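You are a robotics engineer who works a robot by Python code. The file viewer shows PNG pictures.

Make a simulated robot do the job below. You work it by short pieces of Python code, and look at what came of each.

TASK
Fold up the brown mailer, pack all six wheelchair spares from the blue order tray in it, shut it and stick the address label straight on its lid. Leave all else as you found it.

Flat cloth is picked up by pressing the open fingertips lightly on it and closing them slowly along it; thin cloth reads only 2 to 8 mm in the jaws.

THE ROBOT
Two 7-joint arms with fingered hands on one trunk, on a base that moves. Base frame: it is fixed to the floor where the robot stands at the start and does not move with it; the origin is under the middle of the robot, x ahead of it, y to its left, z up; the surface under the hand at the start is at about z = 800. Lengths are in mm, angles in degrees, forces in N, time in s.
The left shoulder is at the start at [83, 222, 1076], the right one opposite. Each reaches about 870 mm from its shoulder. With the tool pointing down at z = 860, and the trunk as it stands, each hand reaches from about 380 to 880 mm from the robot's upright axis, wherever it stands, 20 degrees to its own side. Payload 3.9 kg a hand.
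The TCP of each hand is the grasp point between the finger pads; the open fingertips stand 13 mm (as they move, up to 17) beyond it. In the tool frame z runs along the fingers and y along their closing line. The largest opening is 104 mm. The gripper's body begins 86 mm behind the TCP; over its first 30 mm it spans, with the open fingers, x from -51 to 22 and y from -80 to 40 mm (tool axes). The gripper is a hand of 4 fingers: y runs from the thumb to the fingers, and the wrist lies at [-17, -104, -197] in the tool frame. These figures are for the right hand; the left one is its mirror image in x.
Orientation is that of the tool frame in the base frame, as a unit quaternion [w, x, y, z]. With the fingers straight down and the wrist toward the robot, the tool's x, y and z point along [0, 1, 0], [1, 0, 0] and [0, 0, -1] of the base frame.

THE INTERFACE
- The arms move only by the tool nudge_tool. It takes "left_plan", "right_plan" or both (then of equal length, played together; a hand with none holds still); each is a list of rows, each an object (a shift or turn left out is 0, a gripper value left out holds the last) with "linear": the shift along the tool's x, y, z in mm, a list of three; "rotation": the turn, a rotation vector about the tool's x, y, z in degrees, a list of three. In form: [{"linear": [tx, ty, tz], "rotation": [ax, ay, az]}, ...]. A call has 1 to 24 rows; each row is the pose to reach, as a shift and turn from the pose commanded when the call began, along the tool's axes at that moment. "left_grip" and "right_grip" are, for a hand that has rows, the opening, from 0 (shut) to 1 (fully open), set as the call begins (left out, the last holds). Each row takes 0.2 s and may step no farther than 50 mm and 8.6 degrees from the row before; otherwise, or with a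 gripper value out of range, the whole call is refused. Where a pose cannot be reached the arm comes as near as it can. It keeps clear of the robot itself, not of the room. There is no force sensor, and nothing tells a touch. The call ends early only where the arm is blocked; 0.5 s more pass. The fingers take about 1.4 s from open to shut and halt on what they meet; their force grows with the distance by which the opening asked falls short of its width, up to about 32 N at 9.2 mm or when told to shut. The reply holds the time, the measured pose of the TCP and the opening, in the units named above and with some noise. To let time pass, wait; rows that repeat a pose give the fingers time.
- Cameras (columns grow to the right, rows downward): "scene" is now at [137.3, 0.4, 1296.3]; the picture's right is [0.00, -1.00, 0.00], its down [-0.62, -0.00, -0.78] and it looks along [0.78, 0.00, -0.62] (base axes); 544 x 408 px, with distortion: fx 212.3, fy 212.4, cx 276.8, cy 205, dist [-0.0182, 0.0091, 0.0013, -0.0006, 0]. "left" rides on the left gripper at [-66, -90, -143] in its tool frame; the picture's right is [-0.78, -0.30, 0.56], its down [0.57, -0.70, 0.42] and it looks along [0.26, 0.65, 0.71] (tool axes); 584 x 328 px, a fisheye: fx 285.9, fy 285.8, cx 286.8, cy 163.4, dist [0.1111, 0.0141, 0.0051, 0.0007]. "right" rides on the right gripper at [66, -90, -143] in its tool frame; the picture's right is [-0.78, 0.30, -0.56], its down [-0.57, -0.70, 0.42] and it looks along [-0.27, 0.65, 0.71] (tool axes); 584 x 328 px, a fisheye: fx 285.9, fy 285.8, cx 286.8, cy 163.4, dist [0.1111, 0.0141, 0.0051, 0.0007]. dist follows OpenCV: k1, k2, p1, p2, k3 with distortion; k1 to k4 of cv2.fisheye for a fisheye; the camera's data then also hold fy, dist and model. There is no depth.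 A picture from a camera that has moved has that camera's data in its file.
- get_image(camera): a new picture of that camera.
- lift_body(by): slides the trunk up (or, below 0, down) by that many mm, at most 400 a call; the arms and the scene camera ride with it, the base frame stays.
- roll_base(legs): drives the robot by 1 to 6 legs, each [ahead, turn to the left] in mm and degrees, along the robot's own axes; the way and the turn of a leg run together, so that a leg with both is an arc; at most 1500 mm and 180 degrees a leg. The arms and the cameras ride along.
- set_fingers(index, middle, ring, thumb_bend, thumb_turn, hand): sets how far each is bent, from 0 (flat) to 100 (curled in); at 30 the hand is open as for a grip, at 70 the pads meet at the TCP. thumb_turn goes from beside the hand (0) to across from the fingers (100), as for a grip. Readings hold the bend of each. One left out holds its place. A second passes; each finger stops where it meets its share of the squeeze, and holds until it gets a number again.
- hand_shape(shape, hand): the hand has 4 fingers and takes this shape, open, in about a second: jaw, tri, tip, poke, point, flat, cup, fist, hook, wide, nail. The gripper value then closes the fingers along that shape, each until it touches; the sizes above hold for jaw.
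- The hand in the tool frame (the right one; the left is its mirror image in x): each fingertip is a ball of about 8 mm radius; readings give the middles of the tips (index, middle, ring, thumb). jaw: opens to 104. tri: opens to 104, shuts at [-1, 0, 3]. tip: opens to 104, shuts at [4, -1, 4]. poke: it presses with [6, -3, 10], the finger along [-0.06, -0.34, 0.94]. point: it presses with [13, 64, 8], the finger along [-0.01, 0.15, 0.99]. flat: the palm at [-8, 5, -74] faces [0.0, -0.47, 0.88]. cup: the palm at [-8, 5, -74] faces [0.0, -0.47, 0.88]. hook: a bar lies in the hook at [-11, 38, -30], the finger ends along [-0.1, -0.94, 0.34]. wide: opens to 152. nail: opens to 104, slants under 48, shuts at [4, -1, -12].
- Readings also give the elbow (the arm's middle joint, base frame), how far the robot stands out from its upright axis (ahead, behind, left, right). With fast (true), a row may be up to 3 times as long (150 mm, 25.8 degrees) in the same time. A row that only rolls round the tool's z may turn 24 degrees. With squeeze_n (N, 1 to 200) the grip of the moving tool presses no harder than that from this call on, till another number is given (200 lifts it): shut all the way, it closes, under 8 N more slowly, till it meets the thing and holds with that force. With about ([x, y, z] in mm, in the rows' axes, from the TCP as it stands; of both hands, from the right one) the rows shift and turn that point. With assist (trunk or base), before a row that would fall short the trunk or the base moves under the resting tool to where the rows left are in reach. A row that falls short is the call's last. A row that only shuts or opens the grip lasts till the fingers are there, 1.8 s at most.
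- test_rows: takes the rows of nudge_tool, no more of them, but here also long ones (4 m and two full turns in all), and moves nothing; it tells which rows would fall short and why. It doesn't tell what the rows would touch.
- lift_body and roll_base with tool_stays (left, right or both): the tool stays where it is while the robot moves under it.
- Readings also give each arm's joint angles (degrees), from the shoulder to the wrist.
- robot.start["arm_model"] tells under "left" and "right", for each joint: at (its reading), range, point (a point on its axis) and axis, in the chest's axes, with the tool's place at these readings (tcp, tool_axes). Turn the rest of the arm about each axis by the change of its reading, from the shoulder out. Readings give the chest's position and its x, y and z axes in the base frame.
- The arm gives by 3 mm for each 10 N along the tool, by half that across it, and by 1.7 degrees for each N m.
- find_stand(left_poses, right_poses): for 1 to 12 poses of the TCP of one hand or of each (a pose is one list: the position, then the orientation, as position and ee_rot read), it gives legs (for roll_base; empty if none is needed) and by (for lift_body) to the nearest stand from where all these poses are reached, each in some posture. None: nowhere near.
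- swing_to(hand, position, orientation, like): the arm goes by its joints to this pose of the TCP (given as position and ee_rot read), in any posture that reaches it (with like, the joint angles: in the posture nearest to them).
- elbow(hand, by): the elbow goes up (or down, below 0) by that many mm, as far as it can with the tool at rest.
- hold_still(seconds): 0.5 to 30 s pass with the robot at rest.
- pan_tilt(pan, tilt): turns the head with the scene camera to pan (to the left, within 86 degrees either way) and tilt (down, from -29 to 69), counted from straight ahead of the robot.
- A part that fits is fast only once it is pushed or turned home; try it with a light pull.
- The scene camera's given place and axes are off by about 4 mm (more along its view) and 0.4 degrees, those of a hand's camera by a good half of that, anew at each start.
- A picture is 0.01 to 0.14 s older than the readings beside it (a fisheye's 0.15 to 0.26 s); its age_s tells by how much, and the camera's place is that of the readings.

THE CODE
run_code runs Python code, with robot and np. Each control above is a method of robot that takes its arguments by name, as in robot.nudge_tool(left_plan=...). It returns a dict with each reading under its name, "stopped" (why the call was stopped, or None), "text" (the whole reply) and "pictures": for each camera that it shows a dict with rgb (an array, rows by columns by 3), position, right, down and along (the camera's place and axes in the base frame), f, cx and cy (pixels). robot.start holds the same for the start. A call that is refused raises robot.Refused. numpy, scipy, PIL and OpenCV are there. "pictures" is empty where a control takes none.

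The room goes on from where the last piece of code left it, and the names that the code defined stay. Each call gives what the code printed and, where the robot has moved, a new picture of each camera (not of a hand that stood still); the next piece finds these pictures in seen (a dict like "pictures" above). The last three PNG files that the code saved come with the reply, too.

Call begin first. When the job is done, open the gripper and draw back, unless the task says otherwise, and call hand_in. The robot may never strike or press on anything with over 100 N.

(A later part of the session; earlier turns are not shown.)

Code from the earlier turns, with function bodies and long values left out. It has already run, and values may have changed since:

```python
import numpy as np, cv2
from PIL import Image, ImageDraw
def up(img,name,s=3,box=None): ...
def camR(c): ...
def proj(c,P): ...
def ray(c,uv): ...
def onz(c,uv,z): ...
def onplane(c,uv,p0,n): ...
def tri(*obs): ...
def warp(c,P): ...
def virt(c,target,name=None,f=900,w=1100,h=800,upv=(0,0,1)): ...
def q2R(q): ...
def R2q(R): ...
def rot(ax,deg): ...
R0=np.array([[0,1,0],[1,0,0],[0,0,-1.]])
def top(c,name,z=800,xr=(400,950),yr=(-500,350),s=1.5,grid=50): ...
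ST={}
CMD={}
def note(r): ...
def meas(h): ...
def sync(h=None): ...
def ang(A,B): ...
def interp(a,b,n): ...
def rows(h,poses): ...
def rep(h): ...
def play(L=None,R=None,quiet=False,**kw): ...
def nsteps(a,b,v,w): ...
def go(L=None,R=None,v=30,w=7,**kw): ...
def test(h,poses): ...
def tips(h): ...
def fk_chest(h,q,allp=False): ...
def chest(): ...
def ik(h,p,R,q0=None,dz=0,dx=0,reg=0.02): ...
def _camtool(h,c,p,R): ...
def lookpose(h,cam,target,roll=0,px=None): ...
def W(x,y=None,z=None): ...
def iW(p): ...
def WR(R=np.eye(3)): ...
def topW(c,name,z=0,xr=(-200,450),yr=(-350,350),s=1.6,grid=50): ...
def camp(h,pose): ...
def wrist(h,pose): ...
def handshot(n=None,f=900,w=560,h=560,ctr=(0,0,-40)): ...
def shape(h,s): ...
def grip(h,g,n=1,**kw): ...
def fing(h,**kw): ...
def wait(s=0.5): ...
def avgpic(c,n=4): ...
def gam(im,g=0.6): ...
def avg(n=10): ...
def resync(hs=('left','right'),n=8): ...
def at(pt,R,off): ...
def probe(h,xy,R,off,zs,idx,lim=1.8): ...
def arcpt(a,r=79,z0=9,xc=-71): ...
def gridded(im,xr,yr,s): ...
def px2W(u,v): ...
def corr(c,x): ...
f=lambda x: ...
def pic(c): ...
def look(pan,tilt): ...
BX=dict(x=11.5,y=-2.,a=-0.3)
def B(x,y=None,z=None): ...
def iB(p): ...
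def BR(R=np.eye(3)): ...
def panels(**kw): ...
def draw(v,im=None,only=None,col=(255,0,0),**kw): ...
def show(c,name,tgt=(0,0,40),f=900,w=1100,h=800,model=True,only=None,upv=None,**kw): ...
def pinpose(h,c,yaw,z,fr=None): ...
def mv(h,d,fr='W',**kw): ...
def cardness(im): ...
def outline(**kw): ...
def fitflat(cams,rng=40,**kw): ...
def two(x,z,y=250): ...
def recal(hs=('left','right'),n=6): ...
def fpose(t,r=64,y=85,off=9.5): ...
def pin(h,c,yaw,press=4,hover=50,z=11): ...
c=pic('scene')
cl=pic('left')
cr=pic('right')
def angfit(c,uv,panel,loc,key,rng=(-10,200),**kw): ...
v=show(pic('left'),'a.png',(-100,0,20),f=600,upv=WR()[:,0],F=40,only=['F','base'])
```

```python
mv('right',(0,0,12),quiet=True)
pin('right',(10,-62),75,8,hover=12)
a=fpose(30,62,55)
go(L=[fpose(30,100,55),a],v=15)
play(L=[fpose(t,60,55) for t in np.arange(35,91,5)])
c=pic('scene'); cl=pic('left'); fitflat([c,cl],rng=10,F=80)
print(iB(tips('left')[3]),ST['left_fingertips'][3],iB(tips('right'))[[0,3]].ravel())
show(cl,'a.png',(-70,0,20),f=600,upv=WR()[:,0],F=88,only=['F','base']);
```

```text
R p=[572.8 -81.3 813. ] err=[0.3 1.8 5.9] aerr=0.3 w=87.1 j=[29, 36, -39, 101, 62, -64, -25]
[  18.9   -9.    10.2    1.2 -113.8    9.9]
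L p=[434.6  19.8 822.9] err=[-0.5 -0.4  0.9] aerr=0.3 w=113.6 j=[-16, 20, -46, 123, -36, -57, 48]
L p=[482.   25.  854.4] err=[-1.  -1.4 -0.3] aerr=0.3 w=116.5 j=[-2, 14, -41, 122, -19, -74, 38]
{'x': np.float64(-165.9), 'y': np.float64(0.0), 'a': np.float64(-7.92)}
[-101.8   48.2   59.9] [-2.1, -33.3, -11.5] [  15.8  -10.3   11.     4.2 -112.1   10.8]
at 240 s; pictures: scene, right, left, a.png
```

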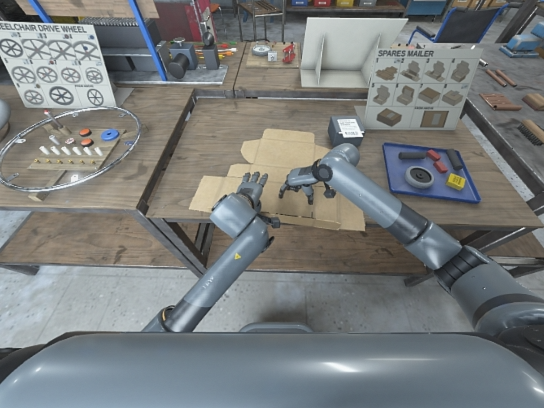

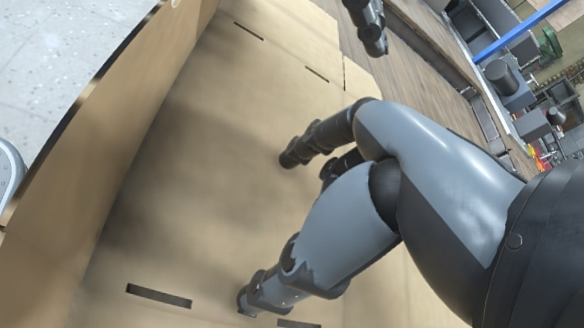

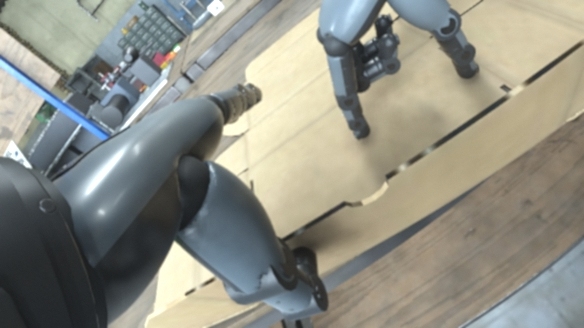

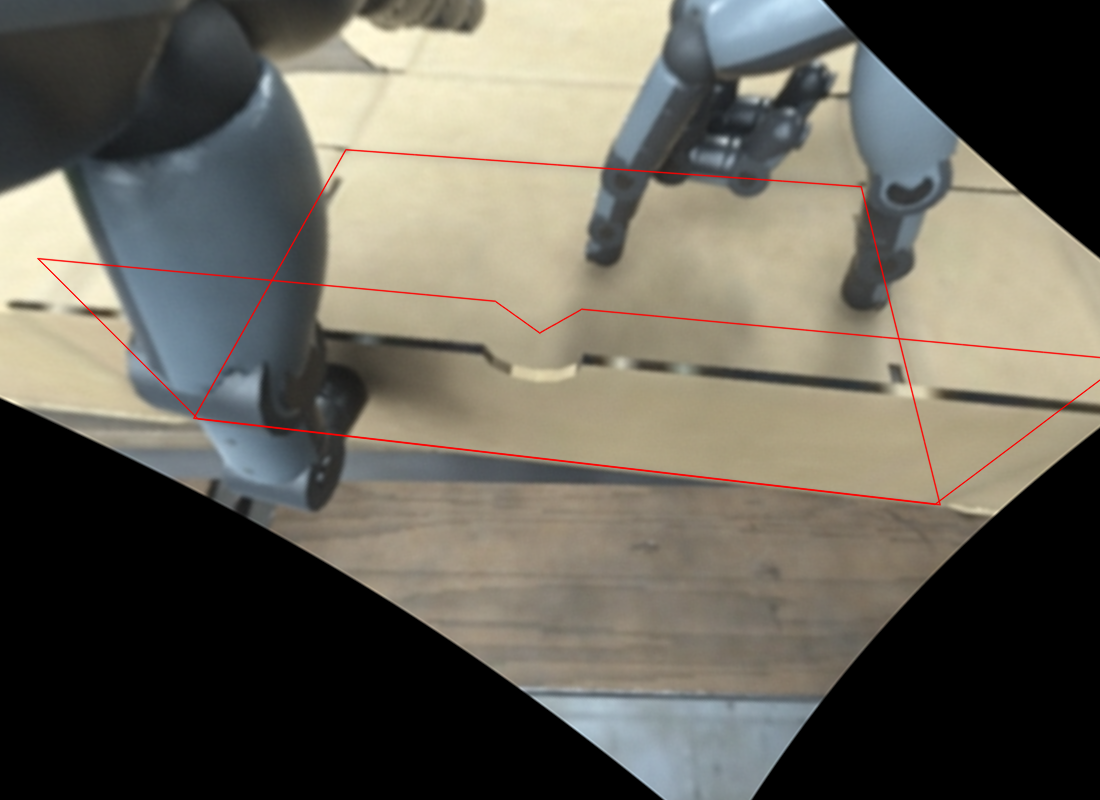

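```python
mv('left',(-70,0,0),v=10,quiet=True); mv('left',(0,30,40),quiet=True)
shape('left','point'); wait(1.5); shape('left','point'); wait(1.0); print(ST['left_bend'],ST['left_fingertips'])
mv('right',(0,0,15),quiet=True)
c=pic('scene'); cl=pic('left'); fitflat([c,cl],rng=10,F=50)
pin('right',(20,-15),70,9,hover=15)
ix=np.array(ST['left_fingertips'][0])
def fpose2(t,r=62,y=-15,off=9.5,pitch=35):
    a=np.radians(t); p=np.array([-82-r*np.cos(a)-off*np.sin(a),y,2+r*np.sin(a)-off*np.cos(a)])
    return at(B(p),BR(rot('z',-10)@rot('y',-pitch)@R0),ix)
q=None
for t,r,pt in [(35,90,60),(40,62,60),(90,62,45),(125,62,30)]:
    ps=fpose2(t,r,pitch=pt); q,e=ik('left',*ps,q); print(t,q,round(e,1),iB(wrist('left',ps)))
show(pic('left'),'a.png',(-70,0,20),f=600,upv=WR()[:,0],F=50,only=['F','base']);
```

```text
[30.0, 100.0, 100.0, 100.0, 87.0] [[-12.8, 63.0, -0.1], [11.2, -7.1, -56.4], [30.2, -10.1, -61.4], [-19.5, 30.3, -26.1]]
{'x': np.float64(-163.4), 'y': np.float64(-0.0), 'a': np.float64(-7.98)}
R p=[584.8 -32.1 813.5] err=[1.9 2.7 7.1] aerr=0.6 w=85.8 j=[32, 29, -42, 96, 52, -62, -13]
[ 36.   37.9   9.8   9.7 -64.4  10.4]
35 [-48.7   1.1 -36.7 105.9 -11.4  32.7  -9.8] 0.0 [-406.2   58.5   -0.3]
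40 [-43.7  -0.9 -35.1 101.9 -10.3  31.7  -9.7] 0.0 [-380.6   58.5  -11.6]
90 [-45.2  -4.6 -38.2 117.5 -16.5   0.3  -7.3] 0.0 [-339.7   59.    85.1]
125 [-38.  -11.1 -38.5 121.4 -19.9 -27.7  -7. ] 0.0 [-288.4   56.6  145.3]
at 251 s; pictures: scene, right, left, a.png
```

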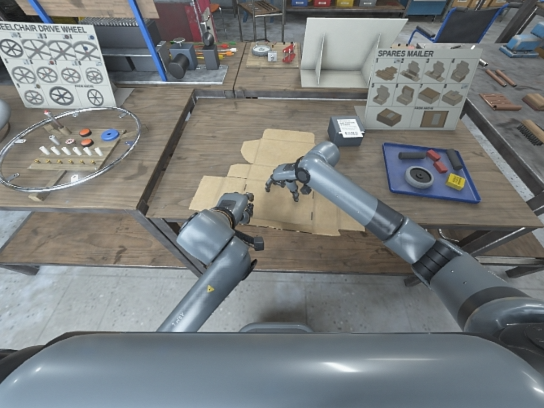

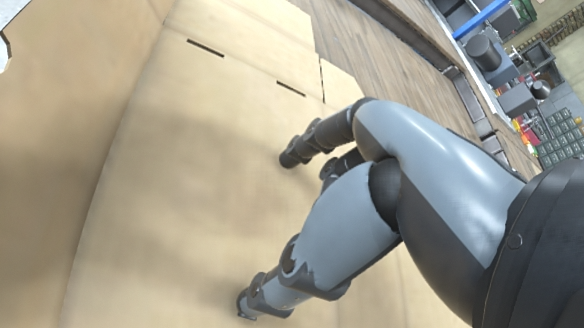

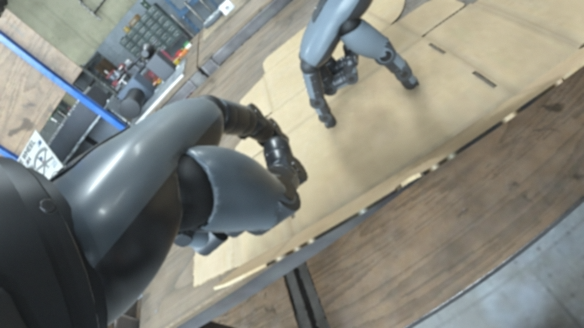

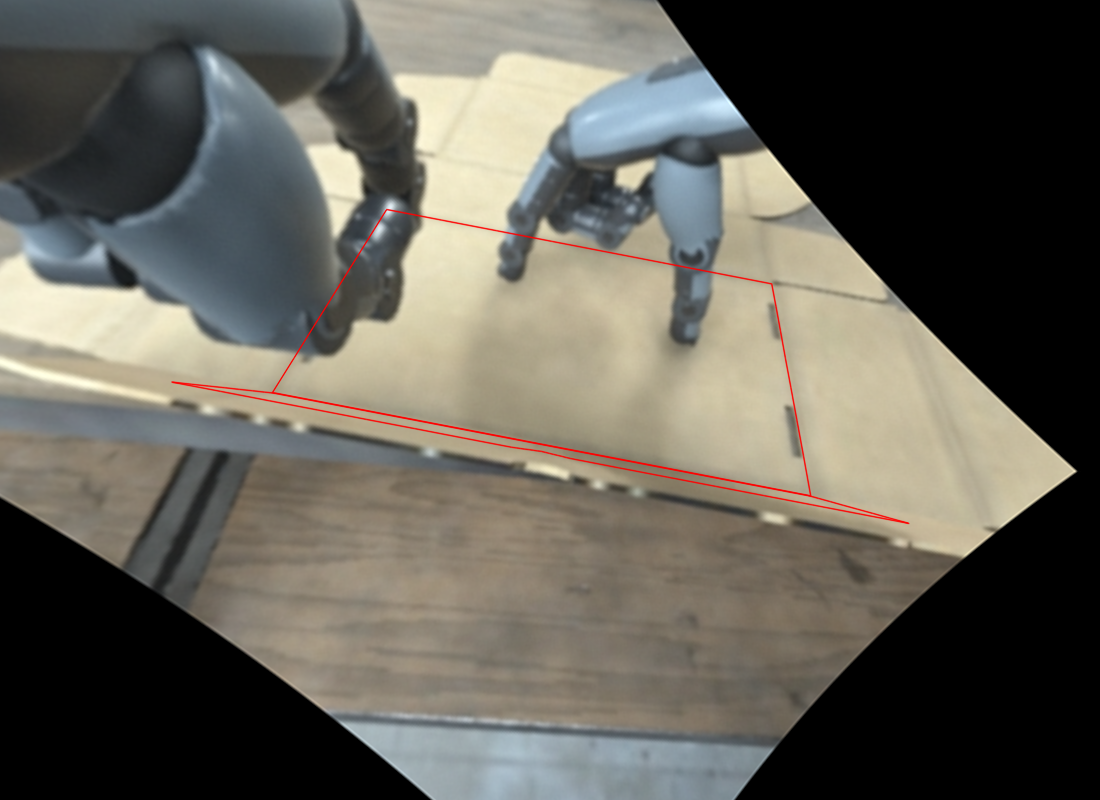

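```python
pt=lambda t: np.interp(t,[40,90,130],[55,42,28])
a=fpose2(35,105,-17,pitch=55)
print(test('left',[(a[0]+[0,0,40],a[1]),a,fpose2(36,64,-17,pitch=55)]))
go(L=[(a[0]+[0,0,50],a[1]),a]); go(L=fpose2(36,64,-17,pitch=55),v=12)
play(L=[fpose2(t,63,-17,pitch=pt(t)) for t in np.arange(40,101,5)])
c=pic('scene'); cl=pic('left'); cr=pic('right'); fitflat([c,cr],rng=10,F=80)
print(iB(tips('left')[0]),ST['left_fingertips'][0],iB(tips('right'))[[0,3]].ravel())
show(cr,'a.png',(-70,-20,30),f=500,upv=WR()[:,1],F=95,only=['F','base']);
```

```text
every row is in reach
left fingertips at the last pose, as now bent (base frame): [[418.0, -50.0, 833.0], [334.0, -18.0, 808.0], [330.0, 2.0, 808.0], [377.0, -52.0, 821.0]]
L p=[349.1 -35.3 805. ] err=[-0.2  0.1  2.2] aerr=0.1 w=96.3 j=[-24, 39, -51, 108, -122, -43, 135]
L p=[382.6 -32.9 782. ] err=[-0.7 -0.2  1.7] aerr=0.2 w=96.3 j=[-18, 35, -50, 101, -121, -42, 137]
L p=[427.6 -26.2 827. ] err=[-1.3  0.5  0.6] aerr=0.3 w=0.1 j=[-32, 12, -38, 114, -71, -14, 65]
{'x': np.float64(-163.3), 'y': np.float64(0.3), 'a': np.float64(-8.41)}
[-80.5 -16.7  69.4] [-12.1, 65.7, -1.6] [ 34.9  36.6   9.7   9.3 -65.8  11.5]
at 257 s; pictures: scene, left, a.png
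```

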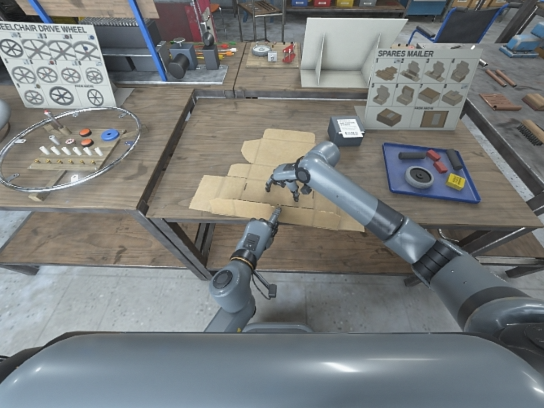

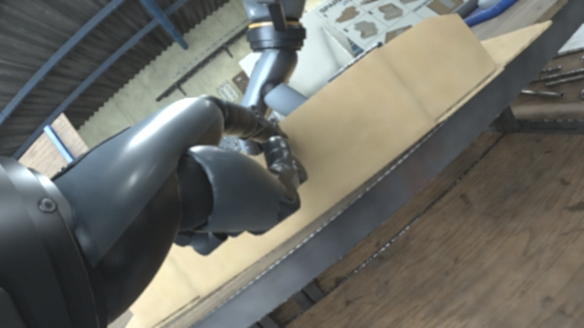

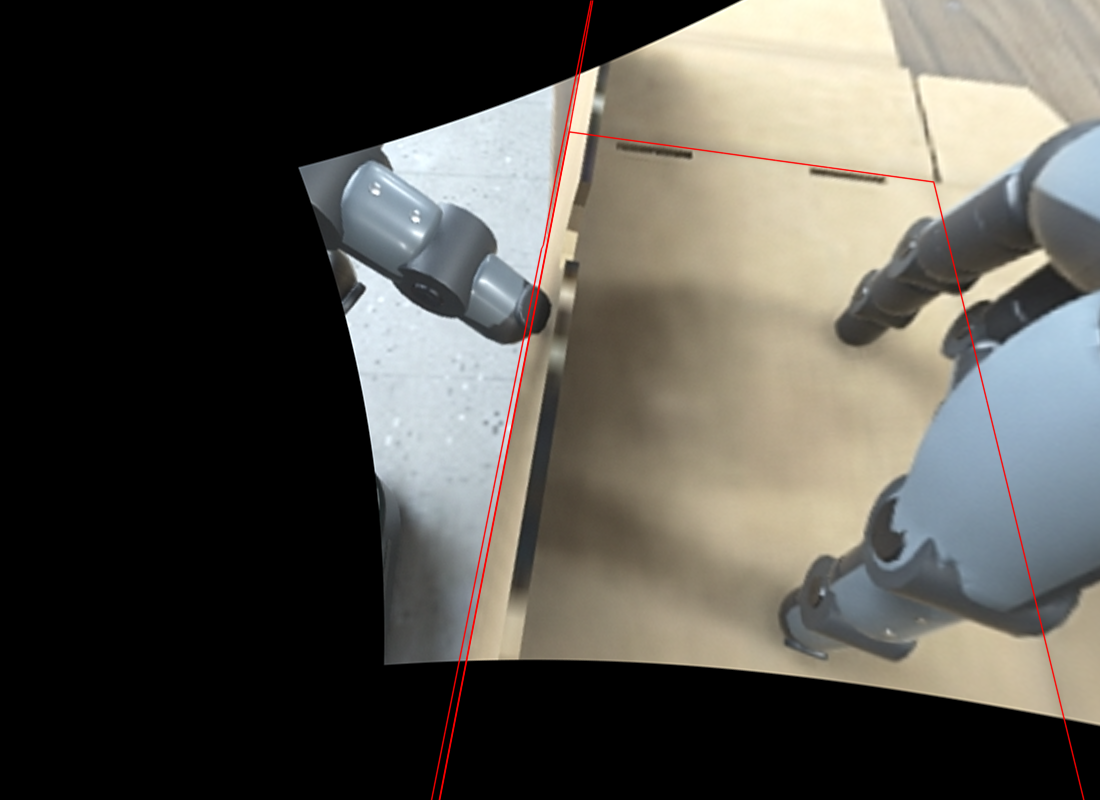

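```python
play(L=[fpose2(t,62,-17,pitch=pt(t)) for t in np.arange(105,131,5)]); wait(1)
cr=pic('right'); va=show(cr,None,(-70,-20,30),f=500,w=800,upv=WR()[:,1],F=130,only=['F','base'])
print(iB(tips('left')[0]),ST['left_fingertips'][0],iB(tips('right'))[[0,3]].ravel())
play(L=[fpose2(t,62,-17,pitch=pt(max(t,80))) for t in np.arange(125,59,-5)]); wait(1)
cr=pic('right'); vb=show(cr,None,(-70,-20,30),f=500,w=800,upv=WR()[:,1],F=90,only=['F','base'])
Image.fromarray(np.hstack([va['im'],vb['im']])).save('a.png')
```

```text
L p=[453.4 -23.6 829.4] err=[-0.1 -1.1  3.5] aerr=0.5 w=96.1 j=[-16, 21, -47, 119, -39, -39, 48]
[-51.  -17.3  59.2] [-12.3, 62.0, -0.8] [ 34.6  36.4   9.5   8.7 -64.5  10.4]
L p=[392.1 -29.8 806.1] err=[-0.5 -0.9 -0.5] aerr=0.2 w=96.0 j=[-28, 29, -41, 112, -108, -23, 117]
at 264 s; pictures: scene, left, a.png
```

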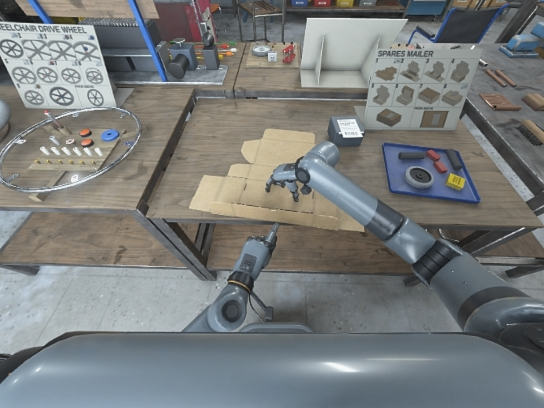

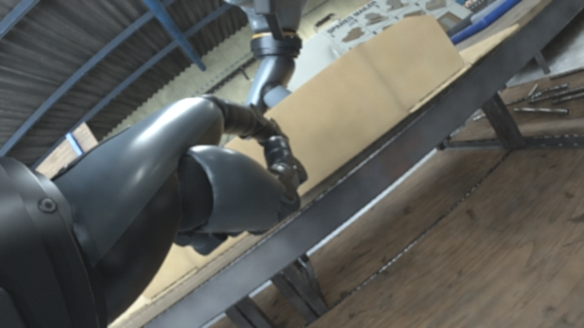

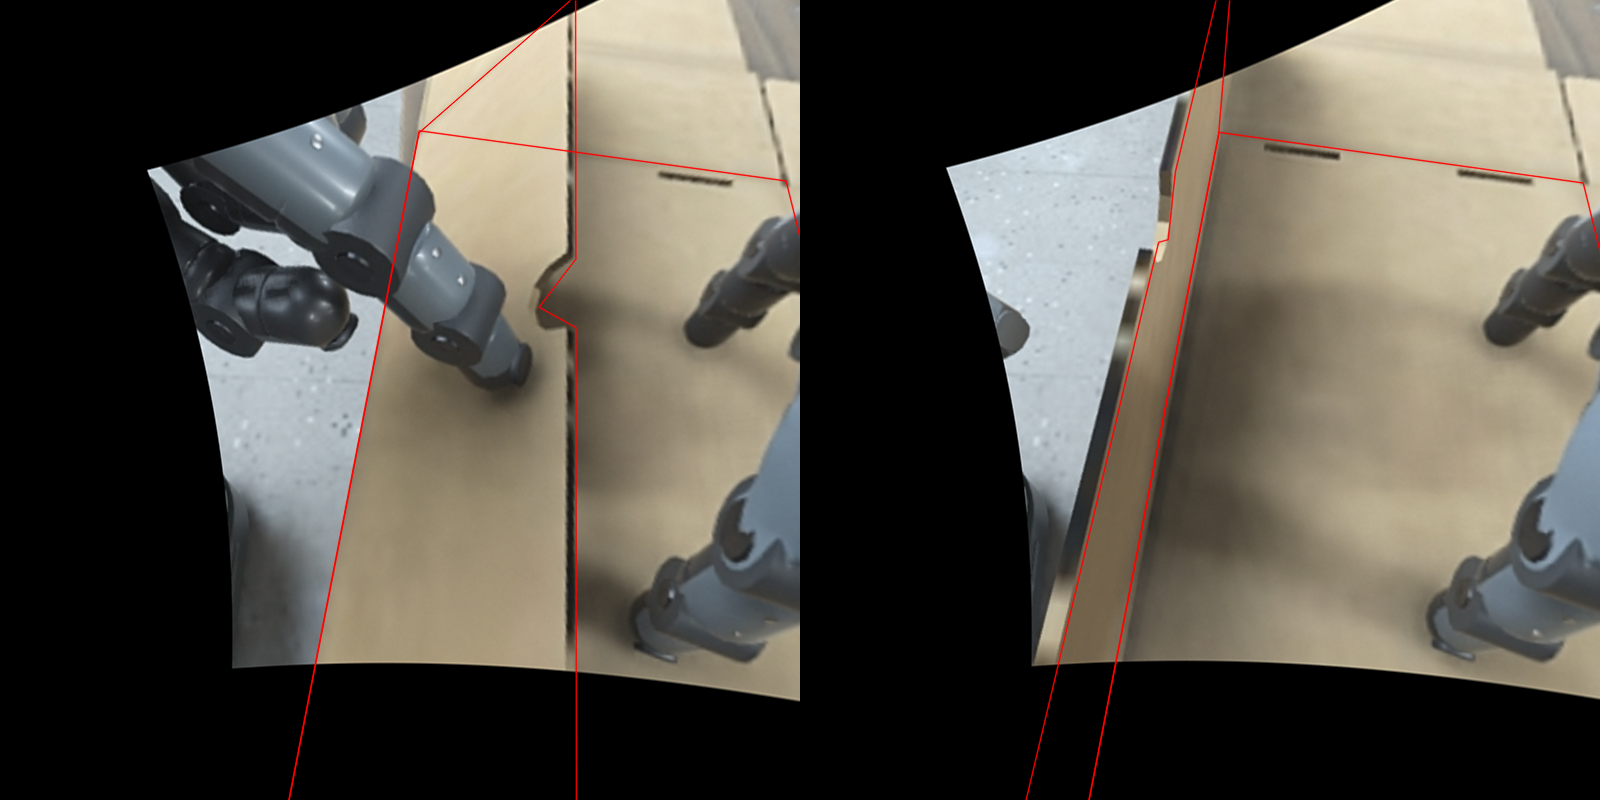

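```python
A=dict(F=89)
mv('left',(-20,60,70),quiet=True); go(L=(W(-230,260,150),WR(R0)))
mv('right',(0,0,110),quiet=True)
def setshape(h,s):
    shape(h,s); 
    for i in range(6):
        b=list(ST[h+'_bend']); wait(0.6)
        if np.abs(np.array(b)-ST[h+'_bend']).max()<=1: break
    print(h,s,ST[h+'_bend'],ST[h+'_fingertips'])
setshape('left','flat'); setshape('right','jaw')
c=pic('scene'); fitflat([c,pic('left'),pic('right')],rng=10,**A); show(c,'a.png',(50,0,0),f=900,**A)
```

```text
L p=[433.8 216.1 951.3] err=[-0.  -2.5  1.3] aerr=0.2 w=96.0 j=[4, 10, 20, 130, -161, 101, 173]
left flat [1.0, 0.0, 0.0, 33.0, 0.0] [[-15.6, 91.7, -19.4], [11.5, 106.1, -19.2], [39.2, 97.0, -22.7], [-41.3, 56.3, -46.6]]
right jaw [30.0, 30.0, 30.0, 36.0, 98.0] [[11.9, 59.4, 3.3], [-11.4, 58.8, 4.1], [-34.3, 59.9, -0.3], [-0.3, -60.3, 0.0]]
{'x': np.float64(-163.7), 'y': np.float64(0.2), 'a': np.float64(-8.51)}
at 275 s; pictures: scene, right, left, a.png
```

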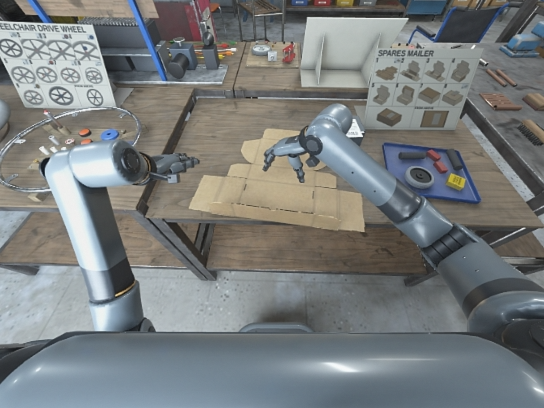

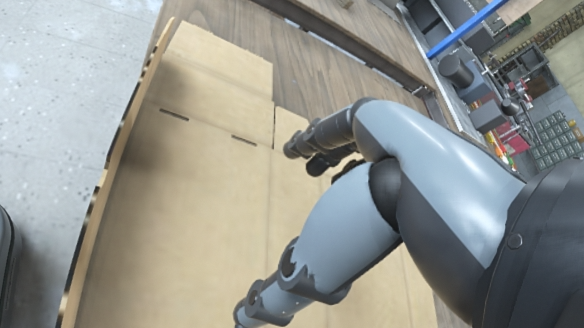

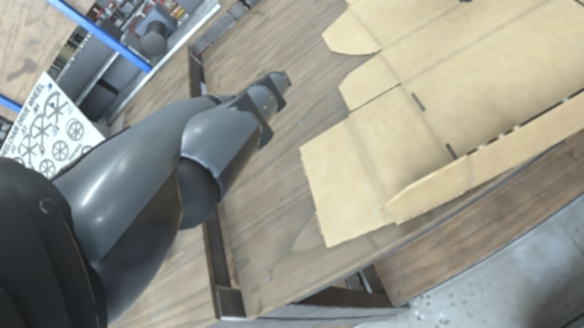

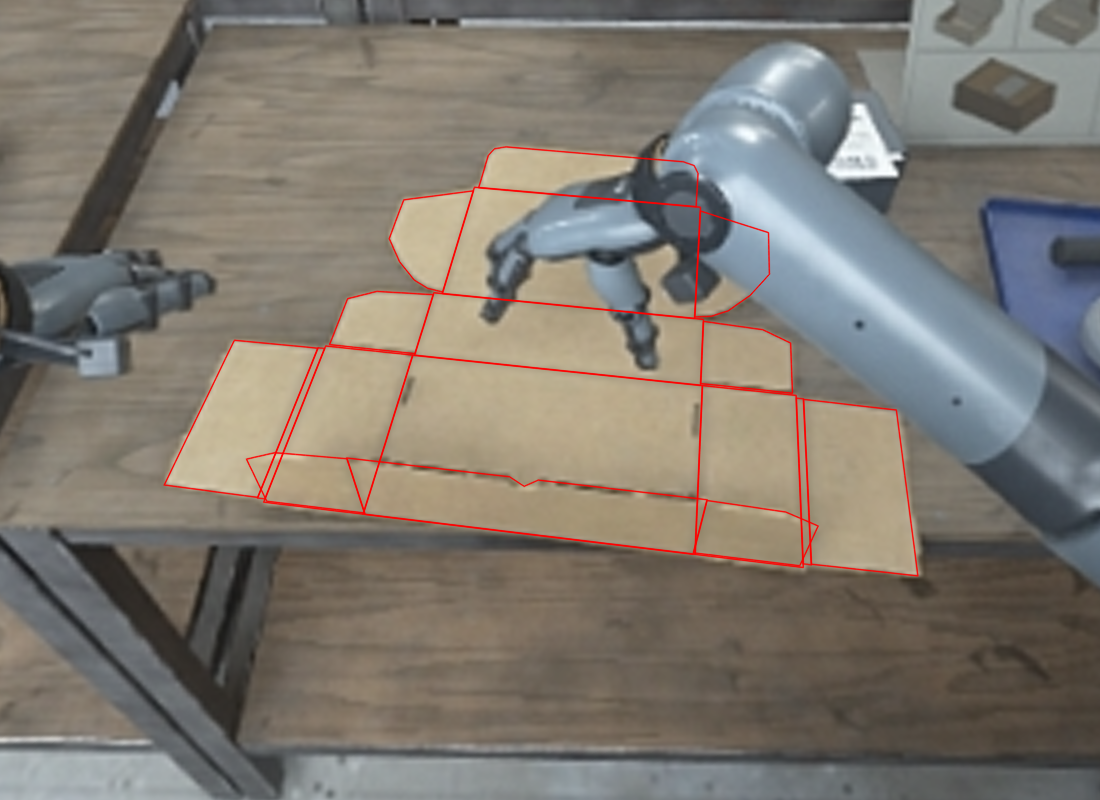

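```python
def swing(h,pose,like=None):
    kw=dict(hand=h,position=[float(x) for x in pose[0]],orientation=R2q(pose[1]))
    if like is not None: kw['like']=[float(x) for x in like]
    r=note(robot.swing_to(**kw)); CMD[h]=(np.array(pose[0],float),pose[1]); print('swing',r['stopped'],rep(h)); return r
ps=(W(-200,270,230),WR(R0)); go(L=ps)
q,e=ik('left',*ps,[10,35,-20,125,20,-90,30]); print(q,e)
swing('left',ps,q)
```

```text
L p=[ 460.9  233.3 1029.7] err=[-0.  -1.6 -0.3] aerr=0.2 w=0.0 j=[21, 14, 24, 125, -162, 113, 172]
[  16.1   36.8   -2.2  133.7   31.8 -104.6   30.2] 0.004226858412808353
swing None L p=[ 460.2  236.3 1029.5] err=[-0.7  1.4 -0.5] aerr=0.2 w=0.0 j=[14, 63, -7, 136, 48, -88, 46]
at 283 s; pictures: scene, left
```

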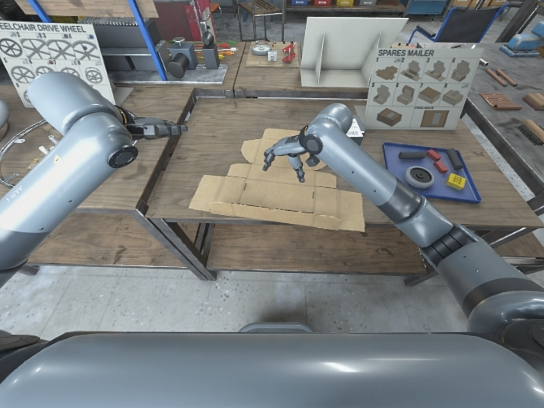

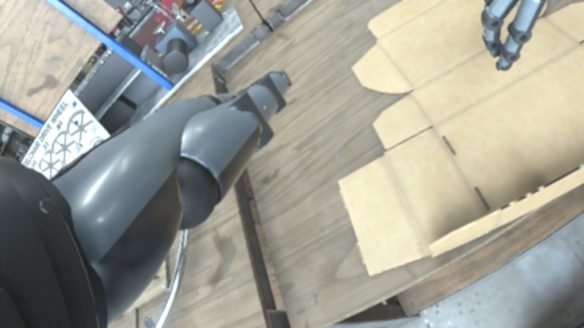

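```python
FT_=np.array([0,.86,.51]); FT_/=np.linalg.norm(FT_); NT_=np.array([0,-FT_[2],FT_[1]])
def frame(f,n,ft=FT_,nt=NT_):
    f=np.array(f,float); f/=np.linalg.norm(f); n=np.array(n,float); n=n-f*(n@f); n/=np.linalg.norm(n)
    return np.stack([f,n,np.cross(f,n)],1)@np.stack([ft,nt,np.cross(ft,nt)],0)
MT=np.array([11.5,106,-19.2])
def scoop(t,r,y,sig,psi,off=9.5,dz=0):
    a=np.radians(t); u=np.array([np.cos(a),0,np.sin(a)]); n=np.array([-np.sin(a),0,np.cos(a)]); v=np.array([0,1.,0])
    s,p=np.radians(sig),np.radians(psi)
    f=np.sin(p)*np.cos(s)*u-np.cos(p)*np.cos(s)*v-np.sin(s)*n
    return at(B(np.array([82,0,2+dz])+r*u+y*v-off*n),BR(frame(f,n)),MT)
KEY=[(8,165,215,24,20),(8,170,140,24,20),(25,165,125,14,15),(45,150,90,4,5),(70,135,50,-3,0),(100,130,30,-5,0)]
sv=dict(BX)
for a_,dx in [(0,90),(10,90),(10,50)]:
    BX.update(x=-165,y=0,a=a_); q=np.array([30,30,-30,80,80,-80,-120.]); print(a_,dx)
    for k in KEY:
        ps=scoop(*k); q,e=ik('left',*ps,q,dx=dx); _,_,pts=fk_chest('left',q,True); c_,Rc=chest()
        print(k[0],q,round(e,1),'wr',iB(wrist('left',ps)),'el',iB(c_+Rc@(pts[3]+[dx,0,0])),'cam',iB(camp('left',ps)))
BX.update(sv)
```

```text
0 90
8 [  56.7   33.5 -143.    20.4   77.5   91.8 -142.2] 7.6 wr [141.8 463.5  70. ] el [-145.3  333.6  252.8] cam [233.  441.8 103.1]
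8 [  66.3   34.1 -141.8   39.4   76.3   84.5 -152. ] 0.0 wr [146.8 388.5  70.7] el [-118.   323.6  294.9] cam [238.  366.8 103.8]
25 [  57.9   26.2 -144.2   20.5   82.3  101.6 -160.3] 7.0 wr [157.4 388.6  50.1] el [-136.7  298.9  243.8] cam [228.2 362.8 115.1]
45 [  54.7   23.7 -124.4   10.8   55.3  112.7 -172. ] 22.7 wr [193.  362.3  61.7] el [-141.7  282.7  229.8] cam [227.1 326.8 148.1]
70 [  36.6   16.8    0.6   34.9  -73.1  115.  -172. ] 35.2 wr [191.6 318.5  99.9] el [-177.2  284.2  190.6] cam [180.1 280.5 191.1]
100 [  20.6   12.2    6.9   70.5  -87.4  115.  -172. ] 86.4 wr [138.  296.3 138.3] el [-249.1  279.3  139.1] cam [ 81.2 259.8 211.3]
10 90
8 [  33.2   56.4  -69.5   54.    18.8   67.8 -143.8] 0.0 wr [141.8 463.5  70. ] el [-154.6  468.6  255.4] cam [233.  441.8 103.1]
8 [  34.3   53.1  -68.1   61.    18.3   57.4 -145.9] 0.0 wr [146.8 388.5  70.7] el [-147.4  455.   247.4] cam [238.  366.8 103.8]
25 [  35.1   46.7  -67.1   50.5   16.9   77.5 -161. ] 0.0 wr [157.4 388.6  50.1] el [-139.8  428.5  229.8] cam [228.2 362.8 115.1]
45 [  39.8   36.   -60.8   33.    -0.6   99.  -172. ] 0.0 wr [193.  362.3  61.7] el [-117.3  375.2  219. ] cam [227.1 326.8 148.1]
70 [  29.5   12.3   14.1   44.3  -82.   115.  -172. ] 12.2 wr [191.6 318.5  99.9] el [-157.   307.9  163.1] cam [180.1 280.5 191.1]
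100 [  14.2   10.1   10.4   79.   -90.1  111.5 -172. ] 71.3 wr [138.  296.3 138.3] el [-229.8  319.   124.2] cam [ 81.2 259.8 211.3]
10 50
8 [  42.5   46.9  -80.5   35.2   25.5   74.9 -141.3] 0.1 wr [141.8 463.5  70. ] el [-157.2  425.   248.2] cam [233.  441.8 103.1]
8 [  43.3   45.8  -77.9   45.6   24.6   63.5 -144.2] 0.0 wr [146.8 388.5  70.7] el [-152.9  419.   249. ] cam [238.  366.8 103.8]
25 [  45.5   35.1  -81.2   26.7   28.    87.3 -158.4] 0.0 wr [157.4 388.6  50.1] el [-143.5  368.6  228.8] cam [228.2 362.8 115.1]
45 [  50.4   26.3  -92.4   10.9   29.5  106.8 -172. ] 12.7 wr [193.  362.3  61.7] el [-133.5  320.2  226.4] cam [227.1 326.8 148.1]
70 [  36.2   11.6   21.2   35.9  -89.9  115.  -172. ] 27.5 wr [191.6 318.5  99.9] el [-170.  304.  184.] cam [180.1 280.5 191.1]
100 [  19.3   12.     9.6   72.4  -90.1  108.8 -172. ] 79.5 wr [138.  296.3 138.3] el [-242.3  327.5  136.3] cam [ 81.2 259.8 211.3]
at 283 s; pictures: none, as the robot has not moved
```

```python
def seg(a,b,r,n=4): return [np.r_[p,r] for p in np.linspace(a,b,n)]
FLAT=np.array(seg((-15.6,92,-19.4),(-11,25,-70),8.5)+seg((11.5,106,-19.2),(11,30,-76),8.5)+seg((39,97,-22.7),(33,25,-78),8.5)+seg((-41,56,-46.6),(-45,0,-82),10)
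  +seg((-40,0,-82),(-15,-40,-105),16)+seg((-5,20,-80),(0,-35,-125),16)+seg((30,20,-82),(30,-35,-125),16))
def scoop(t,r,y,sig,psi,rho,ymax=150):
    a=np.radians(t); u=np.array([np.cos(a),0,np.sin(a)]); n=np.array([-np.sin(a),0,np.cos(a)])
    R=rot('z',psi)@rot('x',sig)@rot('y',rho)@frame((0,-1,0),(0,0,-1))
    C=np.array([82,0,2.5]); p=C+r*u+[0,y,0]-R@MT
    S=p+FLAT[:,:3]@R.T; m=S[:,1]<max(ymax,y+45)
    d=((S[m]-C)@n+FLAT[m,3]).max()+2.2
    return (B(p-d*n),BR(R))
def low(ps,M=FLAT): return (iW(ps[0]+M[:,:3]@ps[1].T)[:,2]-M[:,3]).min()
KEY=[(11,175,215,8,20,0),(11,180,140,8,20,0),(25,180,115,8,15,10),(45,160,80,5,8,45),(70,140,50,5,3,75),(100,130,30,5,0,90)]
for a_,dx in [(0,90),(10,90),(10,50)]:
    BX.update(x=-165,y=0,a=a_); q=np.array([30,50,-30,80,80,-80,0.]); print(a_,dx)
    for k in KEY:
        ps=scoop(*k); q,e=ik('left',*ps,q,dx=dx); _,_,pts=fk_chest('left',q,True); c_,Rc=chest()
        print(k[0],q,round(e,1),'tip',iB(ps[0]+ps[1]@MT),'low',round(low(ps)),'wr',iB(wrist('left',ps)),'el',iB(c_+Rc@(pts[3]+[dx,0,0])),'cam',iB(camp('left',ps)))
BX.update(sv); print(frame((0,-1,0),(0,0,-1))@FT_, (rot('x',8)@frame((0,-1,0),(0,0,-1)))@FT_,rot('y',90)@[0,0,-1])
```

```text
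0 90
11 [  50.1   29.4   -5.1   20.6   90.4  -74.7 -101.4] 19.6 tip [259.7 215.    5.2] low -8 wr [175.2 463.4  88.4] el [-133.7  324.4  264.5] cam [110.  403.2  43.3]
11 [ 52.1  23.8  -7.3  20.5  90.2 -71.6 -98.5] 6.3 tip [264.6 140.    6.2] low -8 wr [180.1 388.4  89.3] el [-124.2  294.7  261.8] cam [114.9 328.2  44.2]
25 [ 55.4  23.1 -10.2  20.5  90.4 -76.8 -88.3] 15.2 tip [267.6 115.   30.4] low 17 wr [212.6 372.  111.9] el [-114.7  285.7  274.9] cam [137.5 314.4  81.5]
45 [ 57.5  21.5  -6.3  20.5  90.3 -92.3 -57.8] 33.5 tip [250.3  80.   60.5] low 32 wr [248.9 350.2 112.6] el [-108.9  276.8  282.4] cam [169.6 296.1 138.6]
70 [  52.5   21.3   -5.1   32.7  101.1 -109.9  -20.6] 0.0 tip [178.8  50.  116.3] low 82 wr [210.3 321.7 146.4] el [-122.1  283.4  260. ] cam [153.1 272.7 211.3]
100 [  24.9   24.9   -5.    79.3  115.4 -105.7   13. ] 0.0 tip [ 76.   30.  133.5] low 98 wr [121.9 300.8 151.6] el [-229.5  330.6  167.9] cam [ 82.  253.6 229.6]
10 90
11 [ 27.4  37.1  -5.9  53.   97.8 -69.3 -85.6] 0.0 tip [259.7 215.    5.2] low -8 wr [175.2 463.4  88.4] el [-154.7  414.7  204.1] cam [110.  403.2  43.3]
11 [ 26.6  32.7 -10.1  61.   93.3 -62.5 -77.7] 0.0 tip [264.6 140.    6.2] low -8 wr [180.1 388.4  89.3] el [-158.5  395.5  189. ] cam [114.9 328.2  44.2]
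25 [ 34.6  31.8 -11.7  53.3  95.3 -71.1 -71.6] 0.0 tip [267.6 115.   30.4] low 17 wr [212.6 372.  111.9] el [-126.6  377.7  209.9] cam [137.5 314.4  81.5]
45 [ 53.7  24.4  -3.4  20.9  92.9 -93.4 -56.5] 1.1 tip [250.3  80.   60.5] low 32 wr [248.9 350.2 112.6] el [-66.5 313.8 271.1] cam [169.6 296.1 138.6]
70 [ 32.1  27.5  -4.1  64.9 108.8 -98.7  -6.9] 0.0 tip [178.8  50.  116.3] low 82 wr [210.3 321.7 146.4] el [-136.9  365.9  194.2] cam [153.1 272.7 211.3]
100 [ 14.1  29.3  -4.5  93.1 117.1 -93.7  15.6] 0.0 tip [ 76.   30.  133.5] low 98 wr [121.9 300.8 151.6] el [-216.3  401.6  154.5] cam [ 82.  253.6 229.6]
10 50
11 [ 47.1  31.9  -1.5  21.   91.4 -72.9 -98.8] 2.6 tip [259.7 215.    5.2] low -8 wr [175.2 463.4  88.4] el [-123.2  367.9  258.9] cam [110.  403.2  43.3]
11 [ 40.2  26.8  -4.3  38.9  88.3 -66.6 -86.6] 0.0 tip [264.6 140.    6.2] low -8 wr [180.1 388.4  89.3] el [-145.9  355.8  220.5] cam [114.9 328.2  44.2]
25 [ 53.5  25.6  -6.4  20.6  90.1 -73.7 -85.5] 4.5 tip [267.6 115.   30.4] low 17 wr [212.6 372.  111.9] el [-106.3  325.2  271.6] cam [137.5 314.4  81.5]
45 [ 55.6  23.9  -2.1  20.5  90.1 -88.7 -55.6] 24.3 tip [250.3  80.   60.5] low 32 wr [248.9 350.2 112.6] el [-101.5  315.4  278.9] cam [169.6 296.1 138.6]
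70 [  67.9   23.   -59.7    2.   153.  -105.6  -34.7] 4.3 tip [178.8  50.  116.3] low 82 wr [210.3 321.7 146.4] el [-86.2 270.5 314.4] cam [153.1 272.7 211.3]
100 [ 47.3  57.7 -58.8  76.4 164.  -75.9 -12.2] 0.0 tip [ 76.   30.  133.5] low 98 wr [121.9 300.8 151.6] el [-149.1  459.3  305.7] cam [ 82.  253.6 229.6]
[ 0. -1.  0.] [ 0.  -1.  -0.1] [-1.  0. -0.]
at 283 s; pictures: none, as the robot has not moved
```

```python
go(R=(W(-200,-120,170),WR(R0)))
def roll(legs):
    before={h:CMD[h] for h in CMD}; p0=np.array(ST['robot x, y, heading'])
    r=note(robot.roll_base(legs=legs)); p1=np.array(ST['robot x, y, heading']); Rz=rot('z',p1[2]-p0[2])
    for h in CMD: CMD[h]=(np.r_[p1[:2],0]+Rz@(before[h][0]-np.r_[p0[:2],0]),Rz@before[h][1])
    print(r['stopped'],p1,iW(np.r_[p1[:2],0])); print(rep('left')); print(rep('right'))
roll([[95,0]])
go(R=(B(-82,-25,120),BR(R0)),right_grip=0.5); recal()
c=pic('scene'); fitflat([c,pic('left'),pic('right')],rng=10,**A)
go(R=(B(-83,-25,56),BR(R0)),v=15)
show(pic('right'),'a.png',(-82,-20,60),f=600,upv=WR()[:,0],**A);
```

```text
R p=[ 545.9 -143.8  969.7] err=[-0.1  1.9 -0.3] aerr=0.2 w=96.4 j=[24, 35, -34, 131, 17, -101, 53]
None [ 115.2 -118.1   12.5] [-614.4    0.9 -800. ]
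L p=[ 553.   255.4 1029.5] err=[ 1.9 -0.9 -0.5] aerr=0.2 w=0.0 j=[14, 63, -7, 136, 48, -89, 46]
R p=[ 639.3 -123.5  971.6] err=[3.8 0.9 1.6] aerr=0.2 w=96.4 j=[24, 35, -34, 131, 17, -101, 53]
R p=[478.7 -50.6 920.5] err=[3.5 0.7 0.5] aerr=0.1 w=52.3 j=[13, 16, -63, 134, -19, -115, 67]
recal left [ 1.3  0.5 -0.4] [0.5 0.7 0.9] 0.19
recal right [4.3 0.4 1.1] [0.5 0.9 0.5] 0.12
{'x': np.float64(-166.9), 'y': np.float64(-0.1), 'a': np.float64(-8.34)}
R p=[469.7 -52.1 853.3] err=[-1.5  0.5 -2.7] aerr=0.2 w=51.9 j=[1, 17, -64, 128, -28, -101, 66]
at 297 s; pictures: scene, right, left, a.png
```

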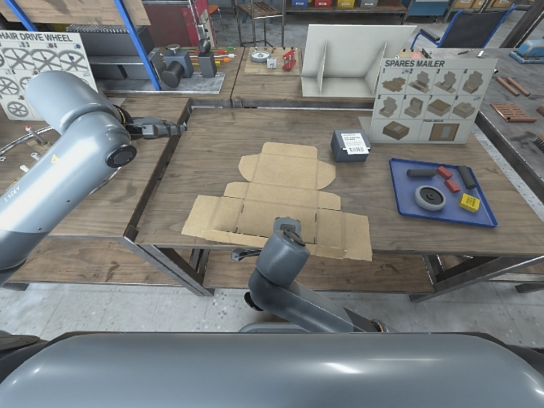

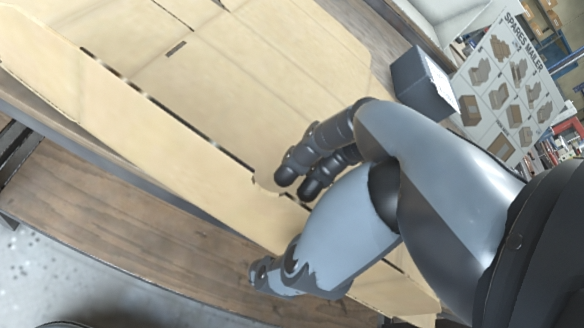

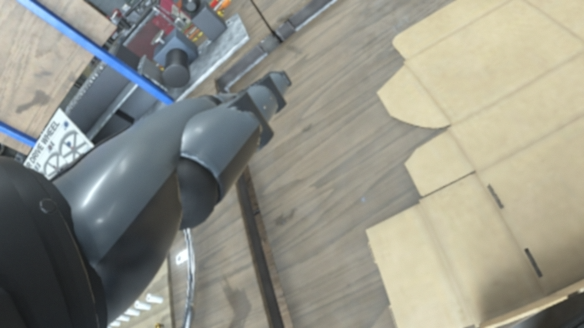

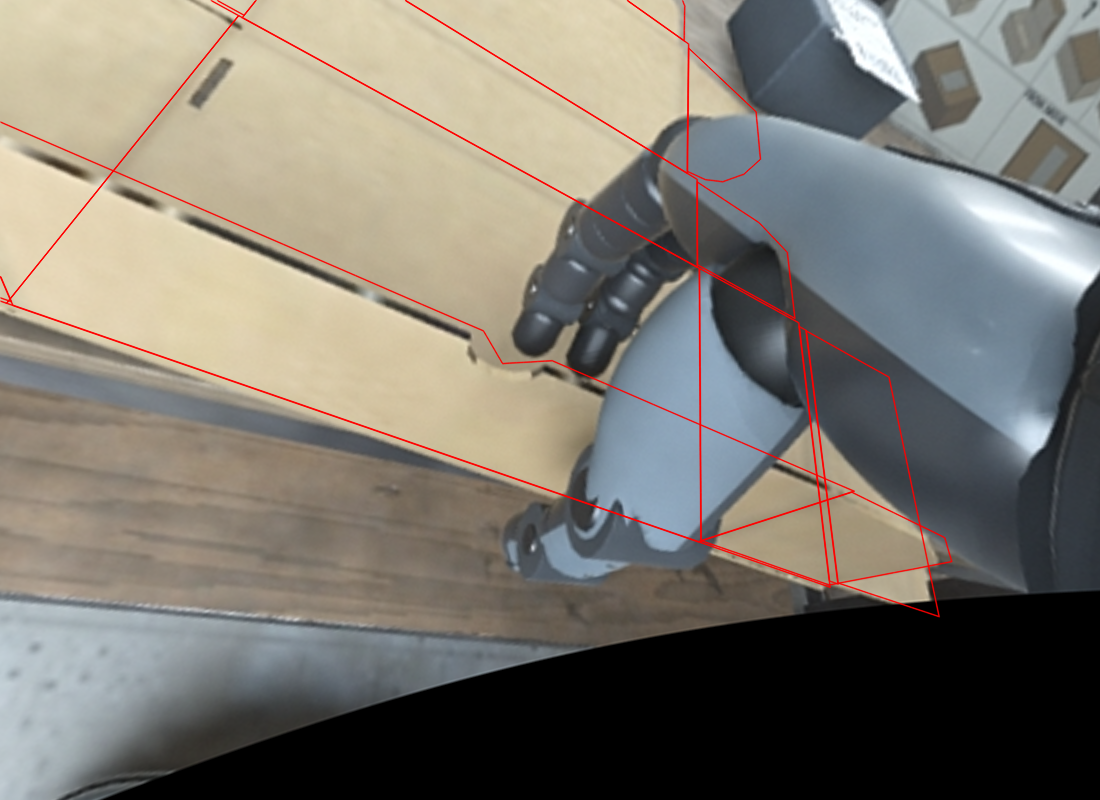

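```python
grip('right',0.0,squeeze_n=20); wait(0.5); print(rep('right'),ST['right_fingertips'])
def movebox(h,x,y,a,dz=0,v=10,w=2):
    p,R=iB(CMD[h][0]),BR().T@CMD[h][1]; s=dict(BX); n=max(1,int(np.ceil(max(np.hypot(x-s['x'],y-s['y'])/v,abs(a-s['a'])/w)))); P_=[]
    for i in range(1,n+1):
        BX.update(x=s['x']+(x-s['x'])*i/n,y=s['y']+(y-s['y'])*i/n,a=s['a']+(a-s['a'])*i/n); P_.append((B(p)+[0,0,dz*i/n],BR(R)))
    return play(**{h[0].upper():P_})
mv('right',(0,0,3),quiet=True)
movebox('right',-150,10,12)
c=pic('scene'); fitflat([c,pic('left'),pic('right')],rng=10,**A); show(c,'a.png',(50,0,0),f=800,**A)
p,R=CMD['right']
for H in (100,140,170):
    for pt_ in (-10,0,10):
        print(H,pt_,ik('right',p+[0,0,H]+BR()@[20,0,0],BR(rot('y',-pt_)@R0)))
```

```text
R p=[469.9 -52.  853.7] err=[-1.3  0.6 -2.3] aerr=0.2 w=0.0 j=[1, 17, -64, 128, -28, -101, 66] [[7.3, 1.3, 3.1], [-11.1, 2.8, 2.0], [-30.1, 2.4, 1.4], [-0.4, -12.3, 3.5]]
R p=[502.  -64.2 857.3] err=[ 0.6  1.  -1.7] aerr=0.3 w=0.0 j=[3, 27, -55, 134, -10, -89, 49]
{'x': np.float64(-149.2), 'y': np.float64(2.8), 'a': np.float64(7.54)}
100 -10 (array([  27.7,   25.4,  -47.5,  137.2,   19.1, -115. ,   60.4]), 0.025215522737139617)
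100 0 (array([  15.3,   16.6,  -49.2,  138.3,   -5.5, -109.6,   46.8]), 0.005694365145539717)
100 10 (array([ 10.8,  21.8, -54.7, 140.9, -16.7, -99.4,  49.2]), 0.003001213617886919)
140 -10 (array([  40.3,   34.7,  -47.4,  140.8,   36.5, -115. ,   72.4]), 0.027910921531432164)
140 0 (array([  11. ,   -4. ,  -43.8,  135.7,  -20.5, -115. ,   26.8]), 0.035016164475777205)
140 10 (array([  16.5,   18.1,  -52.3,  143.1,  -13.6, -107.7,   47.1]), 0.005253060162906531)
170 -10 (array([  47.6,   38.6,  -45.7,  142. ,   46.7, -115. ,   77.6]), 0.028344309654048137)
170 0 (array([   8.3,  -20.7,  -41.1,  132.7,  -34.4, -115. ,   11.2]), 0.03367557902574555)
170 10 (array([  21.4,   15. ,  -50. ,  144. ,  -11.1, -113.9,   45.9]), 0.007076537834524373)
at 304 s; pictures: scene, right, a.png
```

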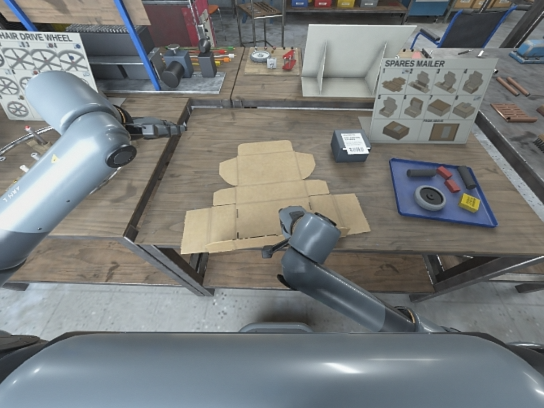

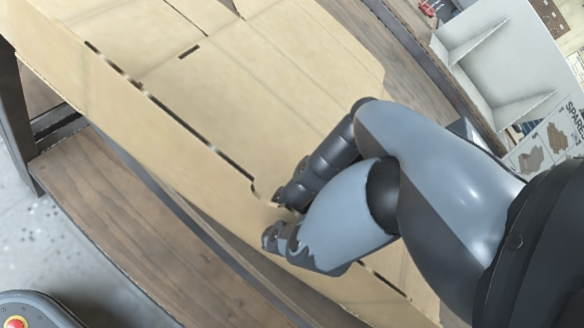

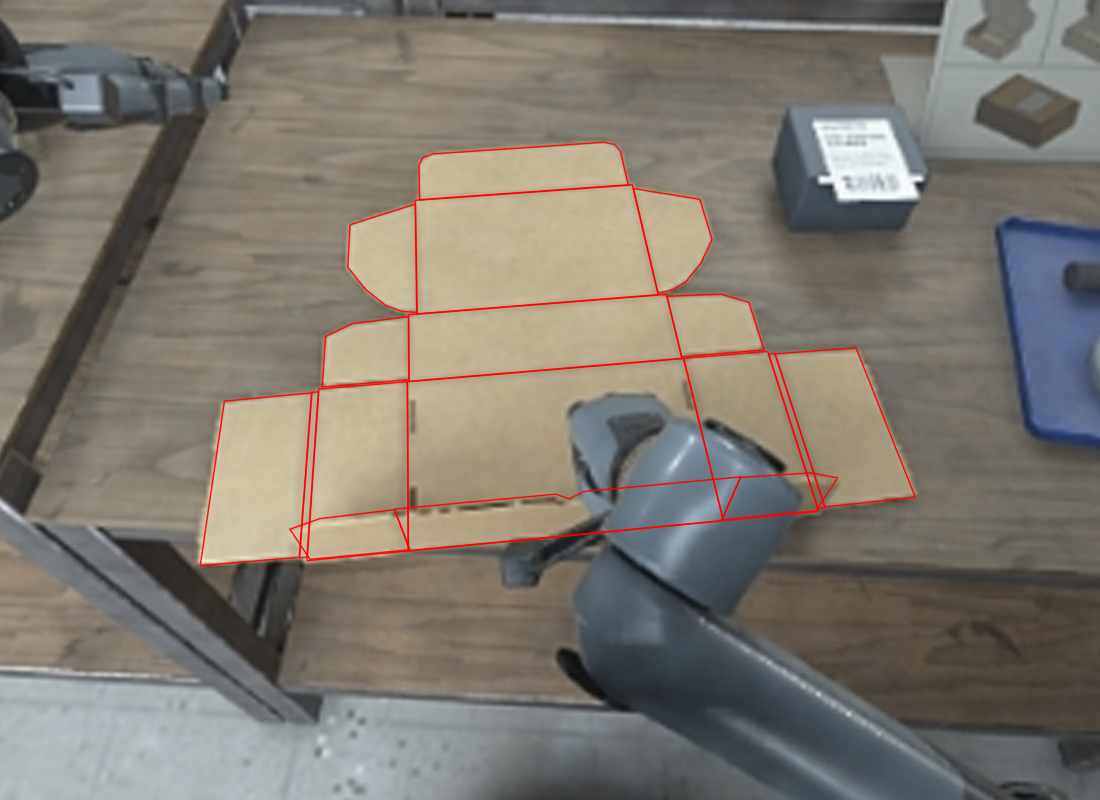

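```python
movebox('right',-152,3,12)
r=note(robot.elbow(hand='right',by=80)); print(r['stopped'],rep('right'),ST['right_elbow'])
c=pic('scene'); fitflat([c,pic('left'),pic('right')],rng=10,**A)
def flatpose(tip,sig,psi,rho): return at(B(tip),BR(rot('z',psi)@rot('x',sig)@rot('y',rho)@frame((0,-1,0),(0,0,-1))),MT)
a1=flatpose((235,235,120),8,20,5); a2=flatpose((235,235,30),8,20,5)
print(test('left',[a1,a2,flatpose((250,135,20),8,20,5)])); print(low(a2))
p,R=CMD['right']; print(test('right',[(p+[0,0,H]+BR()@[H*0.12,0,0],R) for H in (50,100,130,160)]))
```

```text
R p=[502.4 -70.5 857.8] err=[-0.3  0.2 -1.2] aerr=0.1 w=0.0 j=[3, 30, -54, 136, -6, -86, 46]
None R p=[502.6 -69.2 858.9] err=[-0.1  1.5 -0.1] aerr=0.2 w=0.0 j=[24, 48, -69, 139, 4, -82, 69] [395.2, -480.0, 1007.4]
{'x': np.float64(-151.7), 'y': np.float64(4.1), 'a': np.float64(12.3)}
every row is in reach
left fingertips at the last pose, as now bent (base frame): [[708.0, 203.0, 818.0], [737.0, 213.0, 820.0], [749.0, 240.0, 818.0], [660.0, 216.0, 831.0]]
18.654065977699133
right hand would fall short: row 4 (row 4: joint 4, 6 at its end (1 is at the shoulder); short by 6.0 mm and 0.0 degrees; another posture of the arm reaches the last pose; with assist the robot looks for a place from which the rows are in reach)
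right fingertips at the last pose, as now bent (base frame): [[519.0, -55.0, 1014.0], [528.0, -71.0, 1017.0], [535.0, -87.0, 1018.0], [510.0, -68.0, 1015.0]]
at 306 s; pictures: scene, right
```

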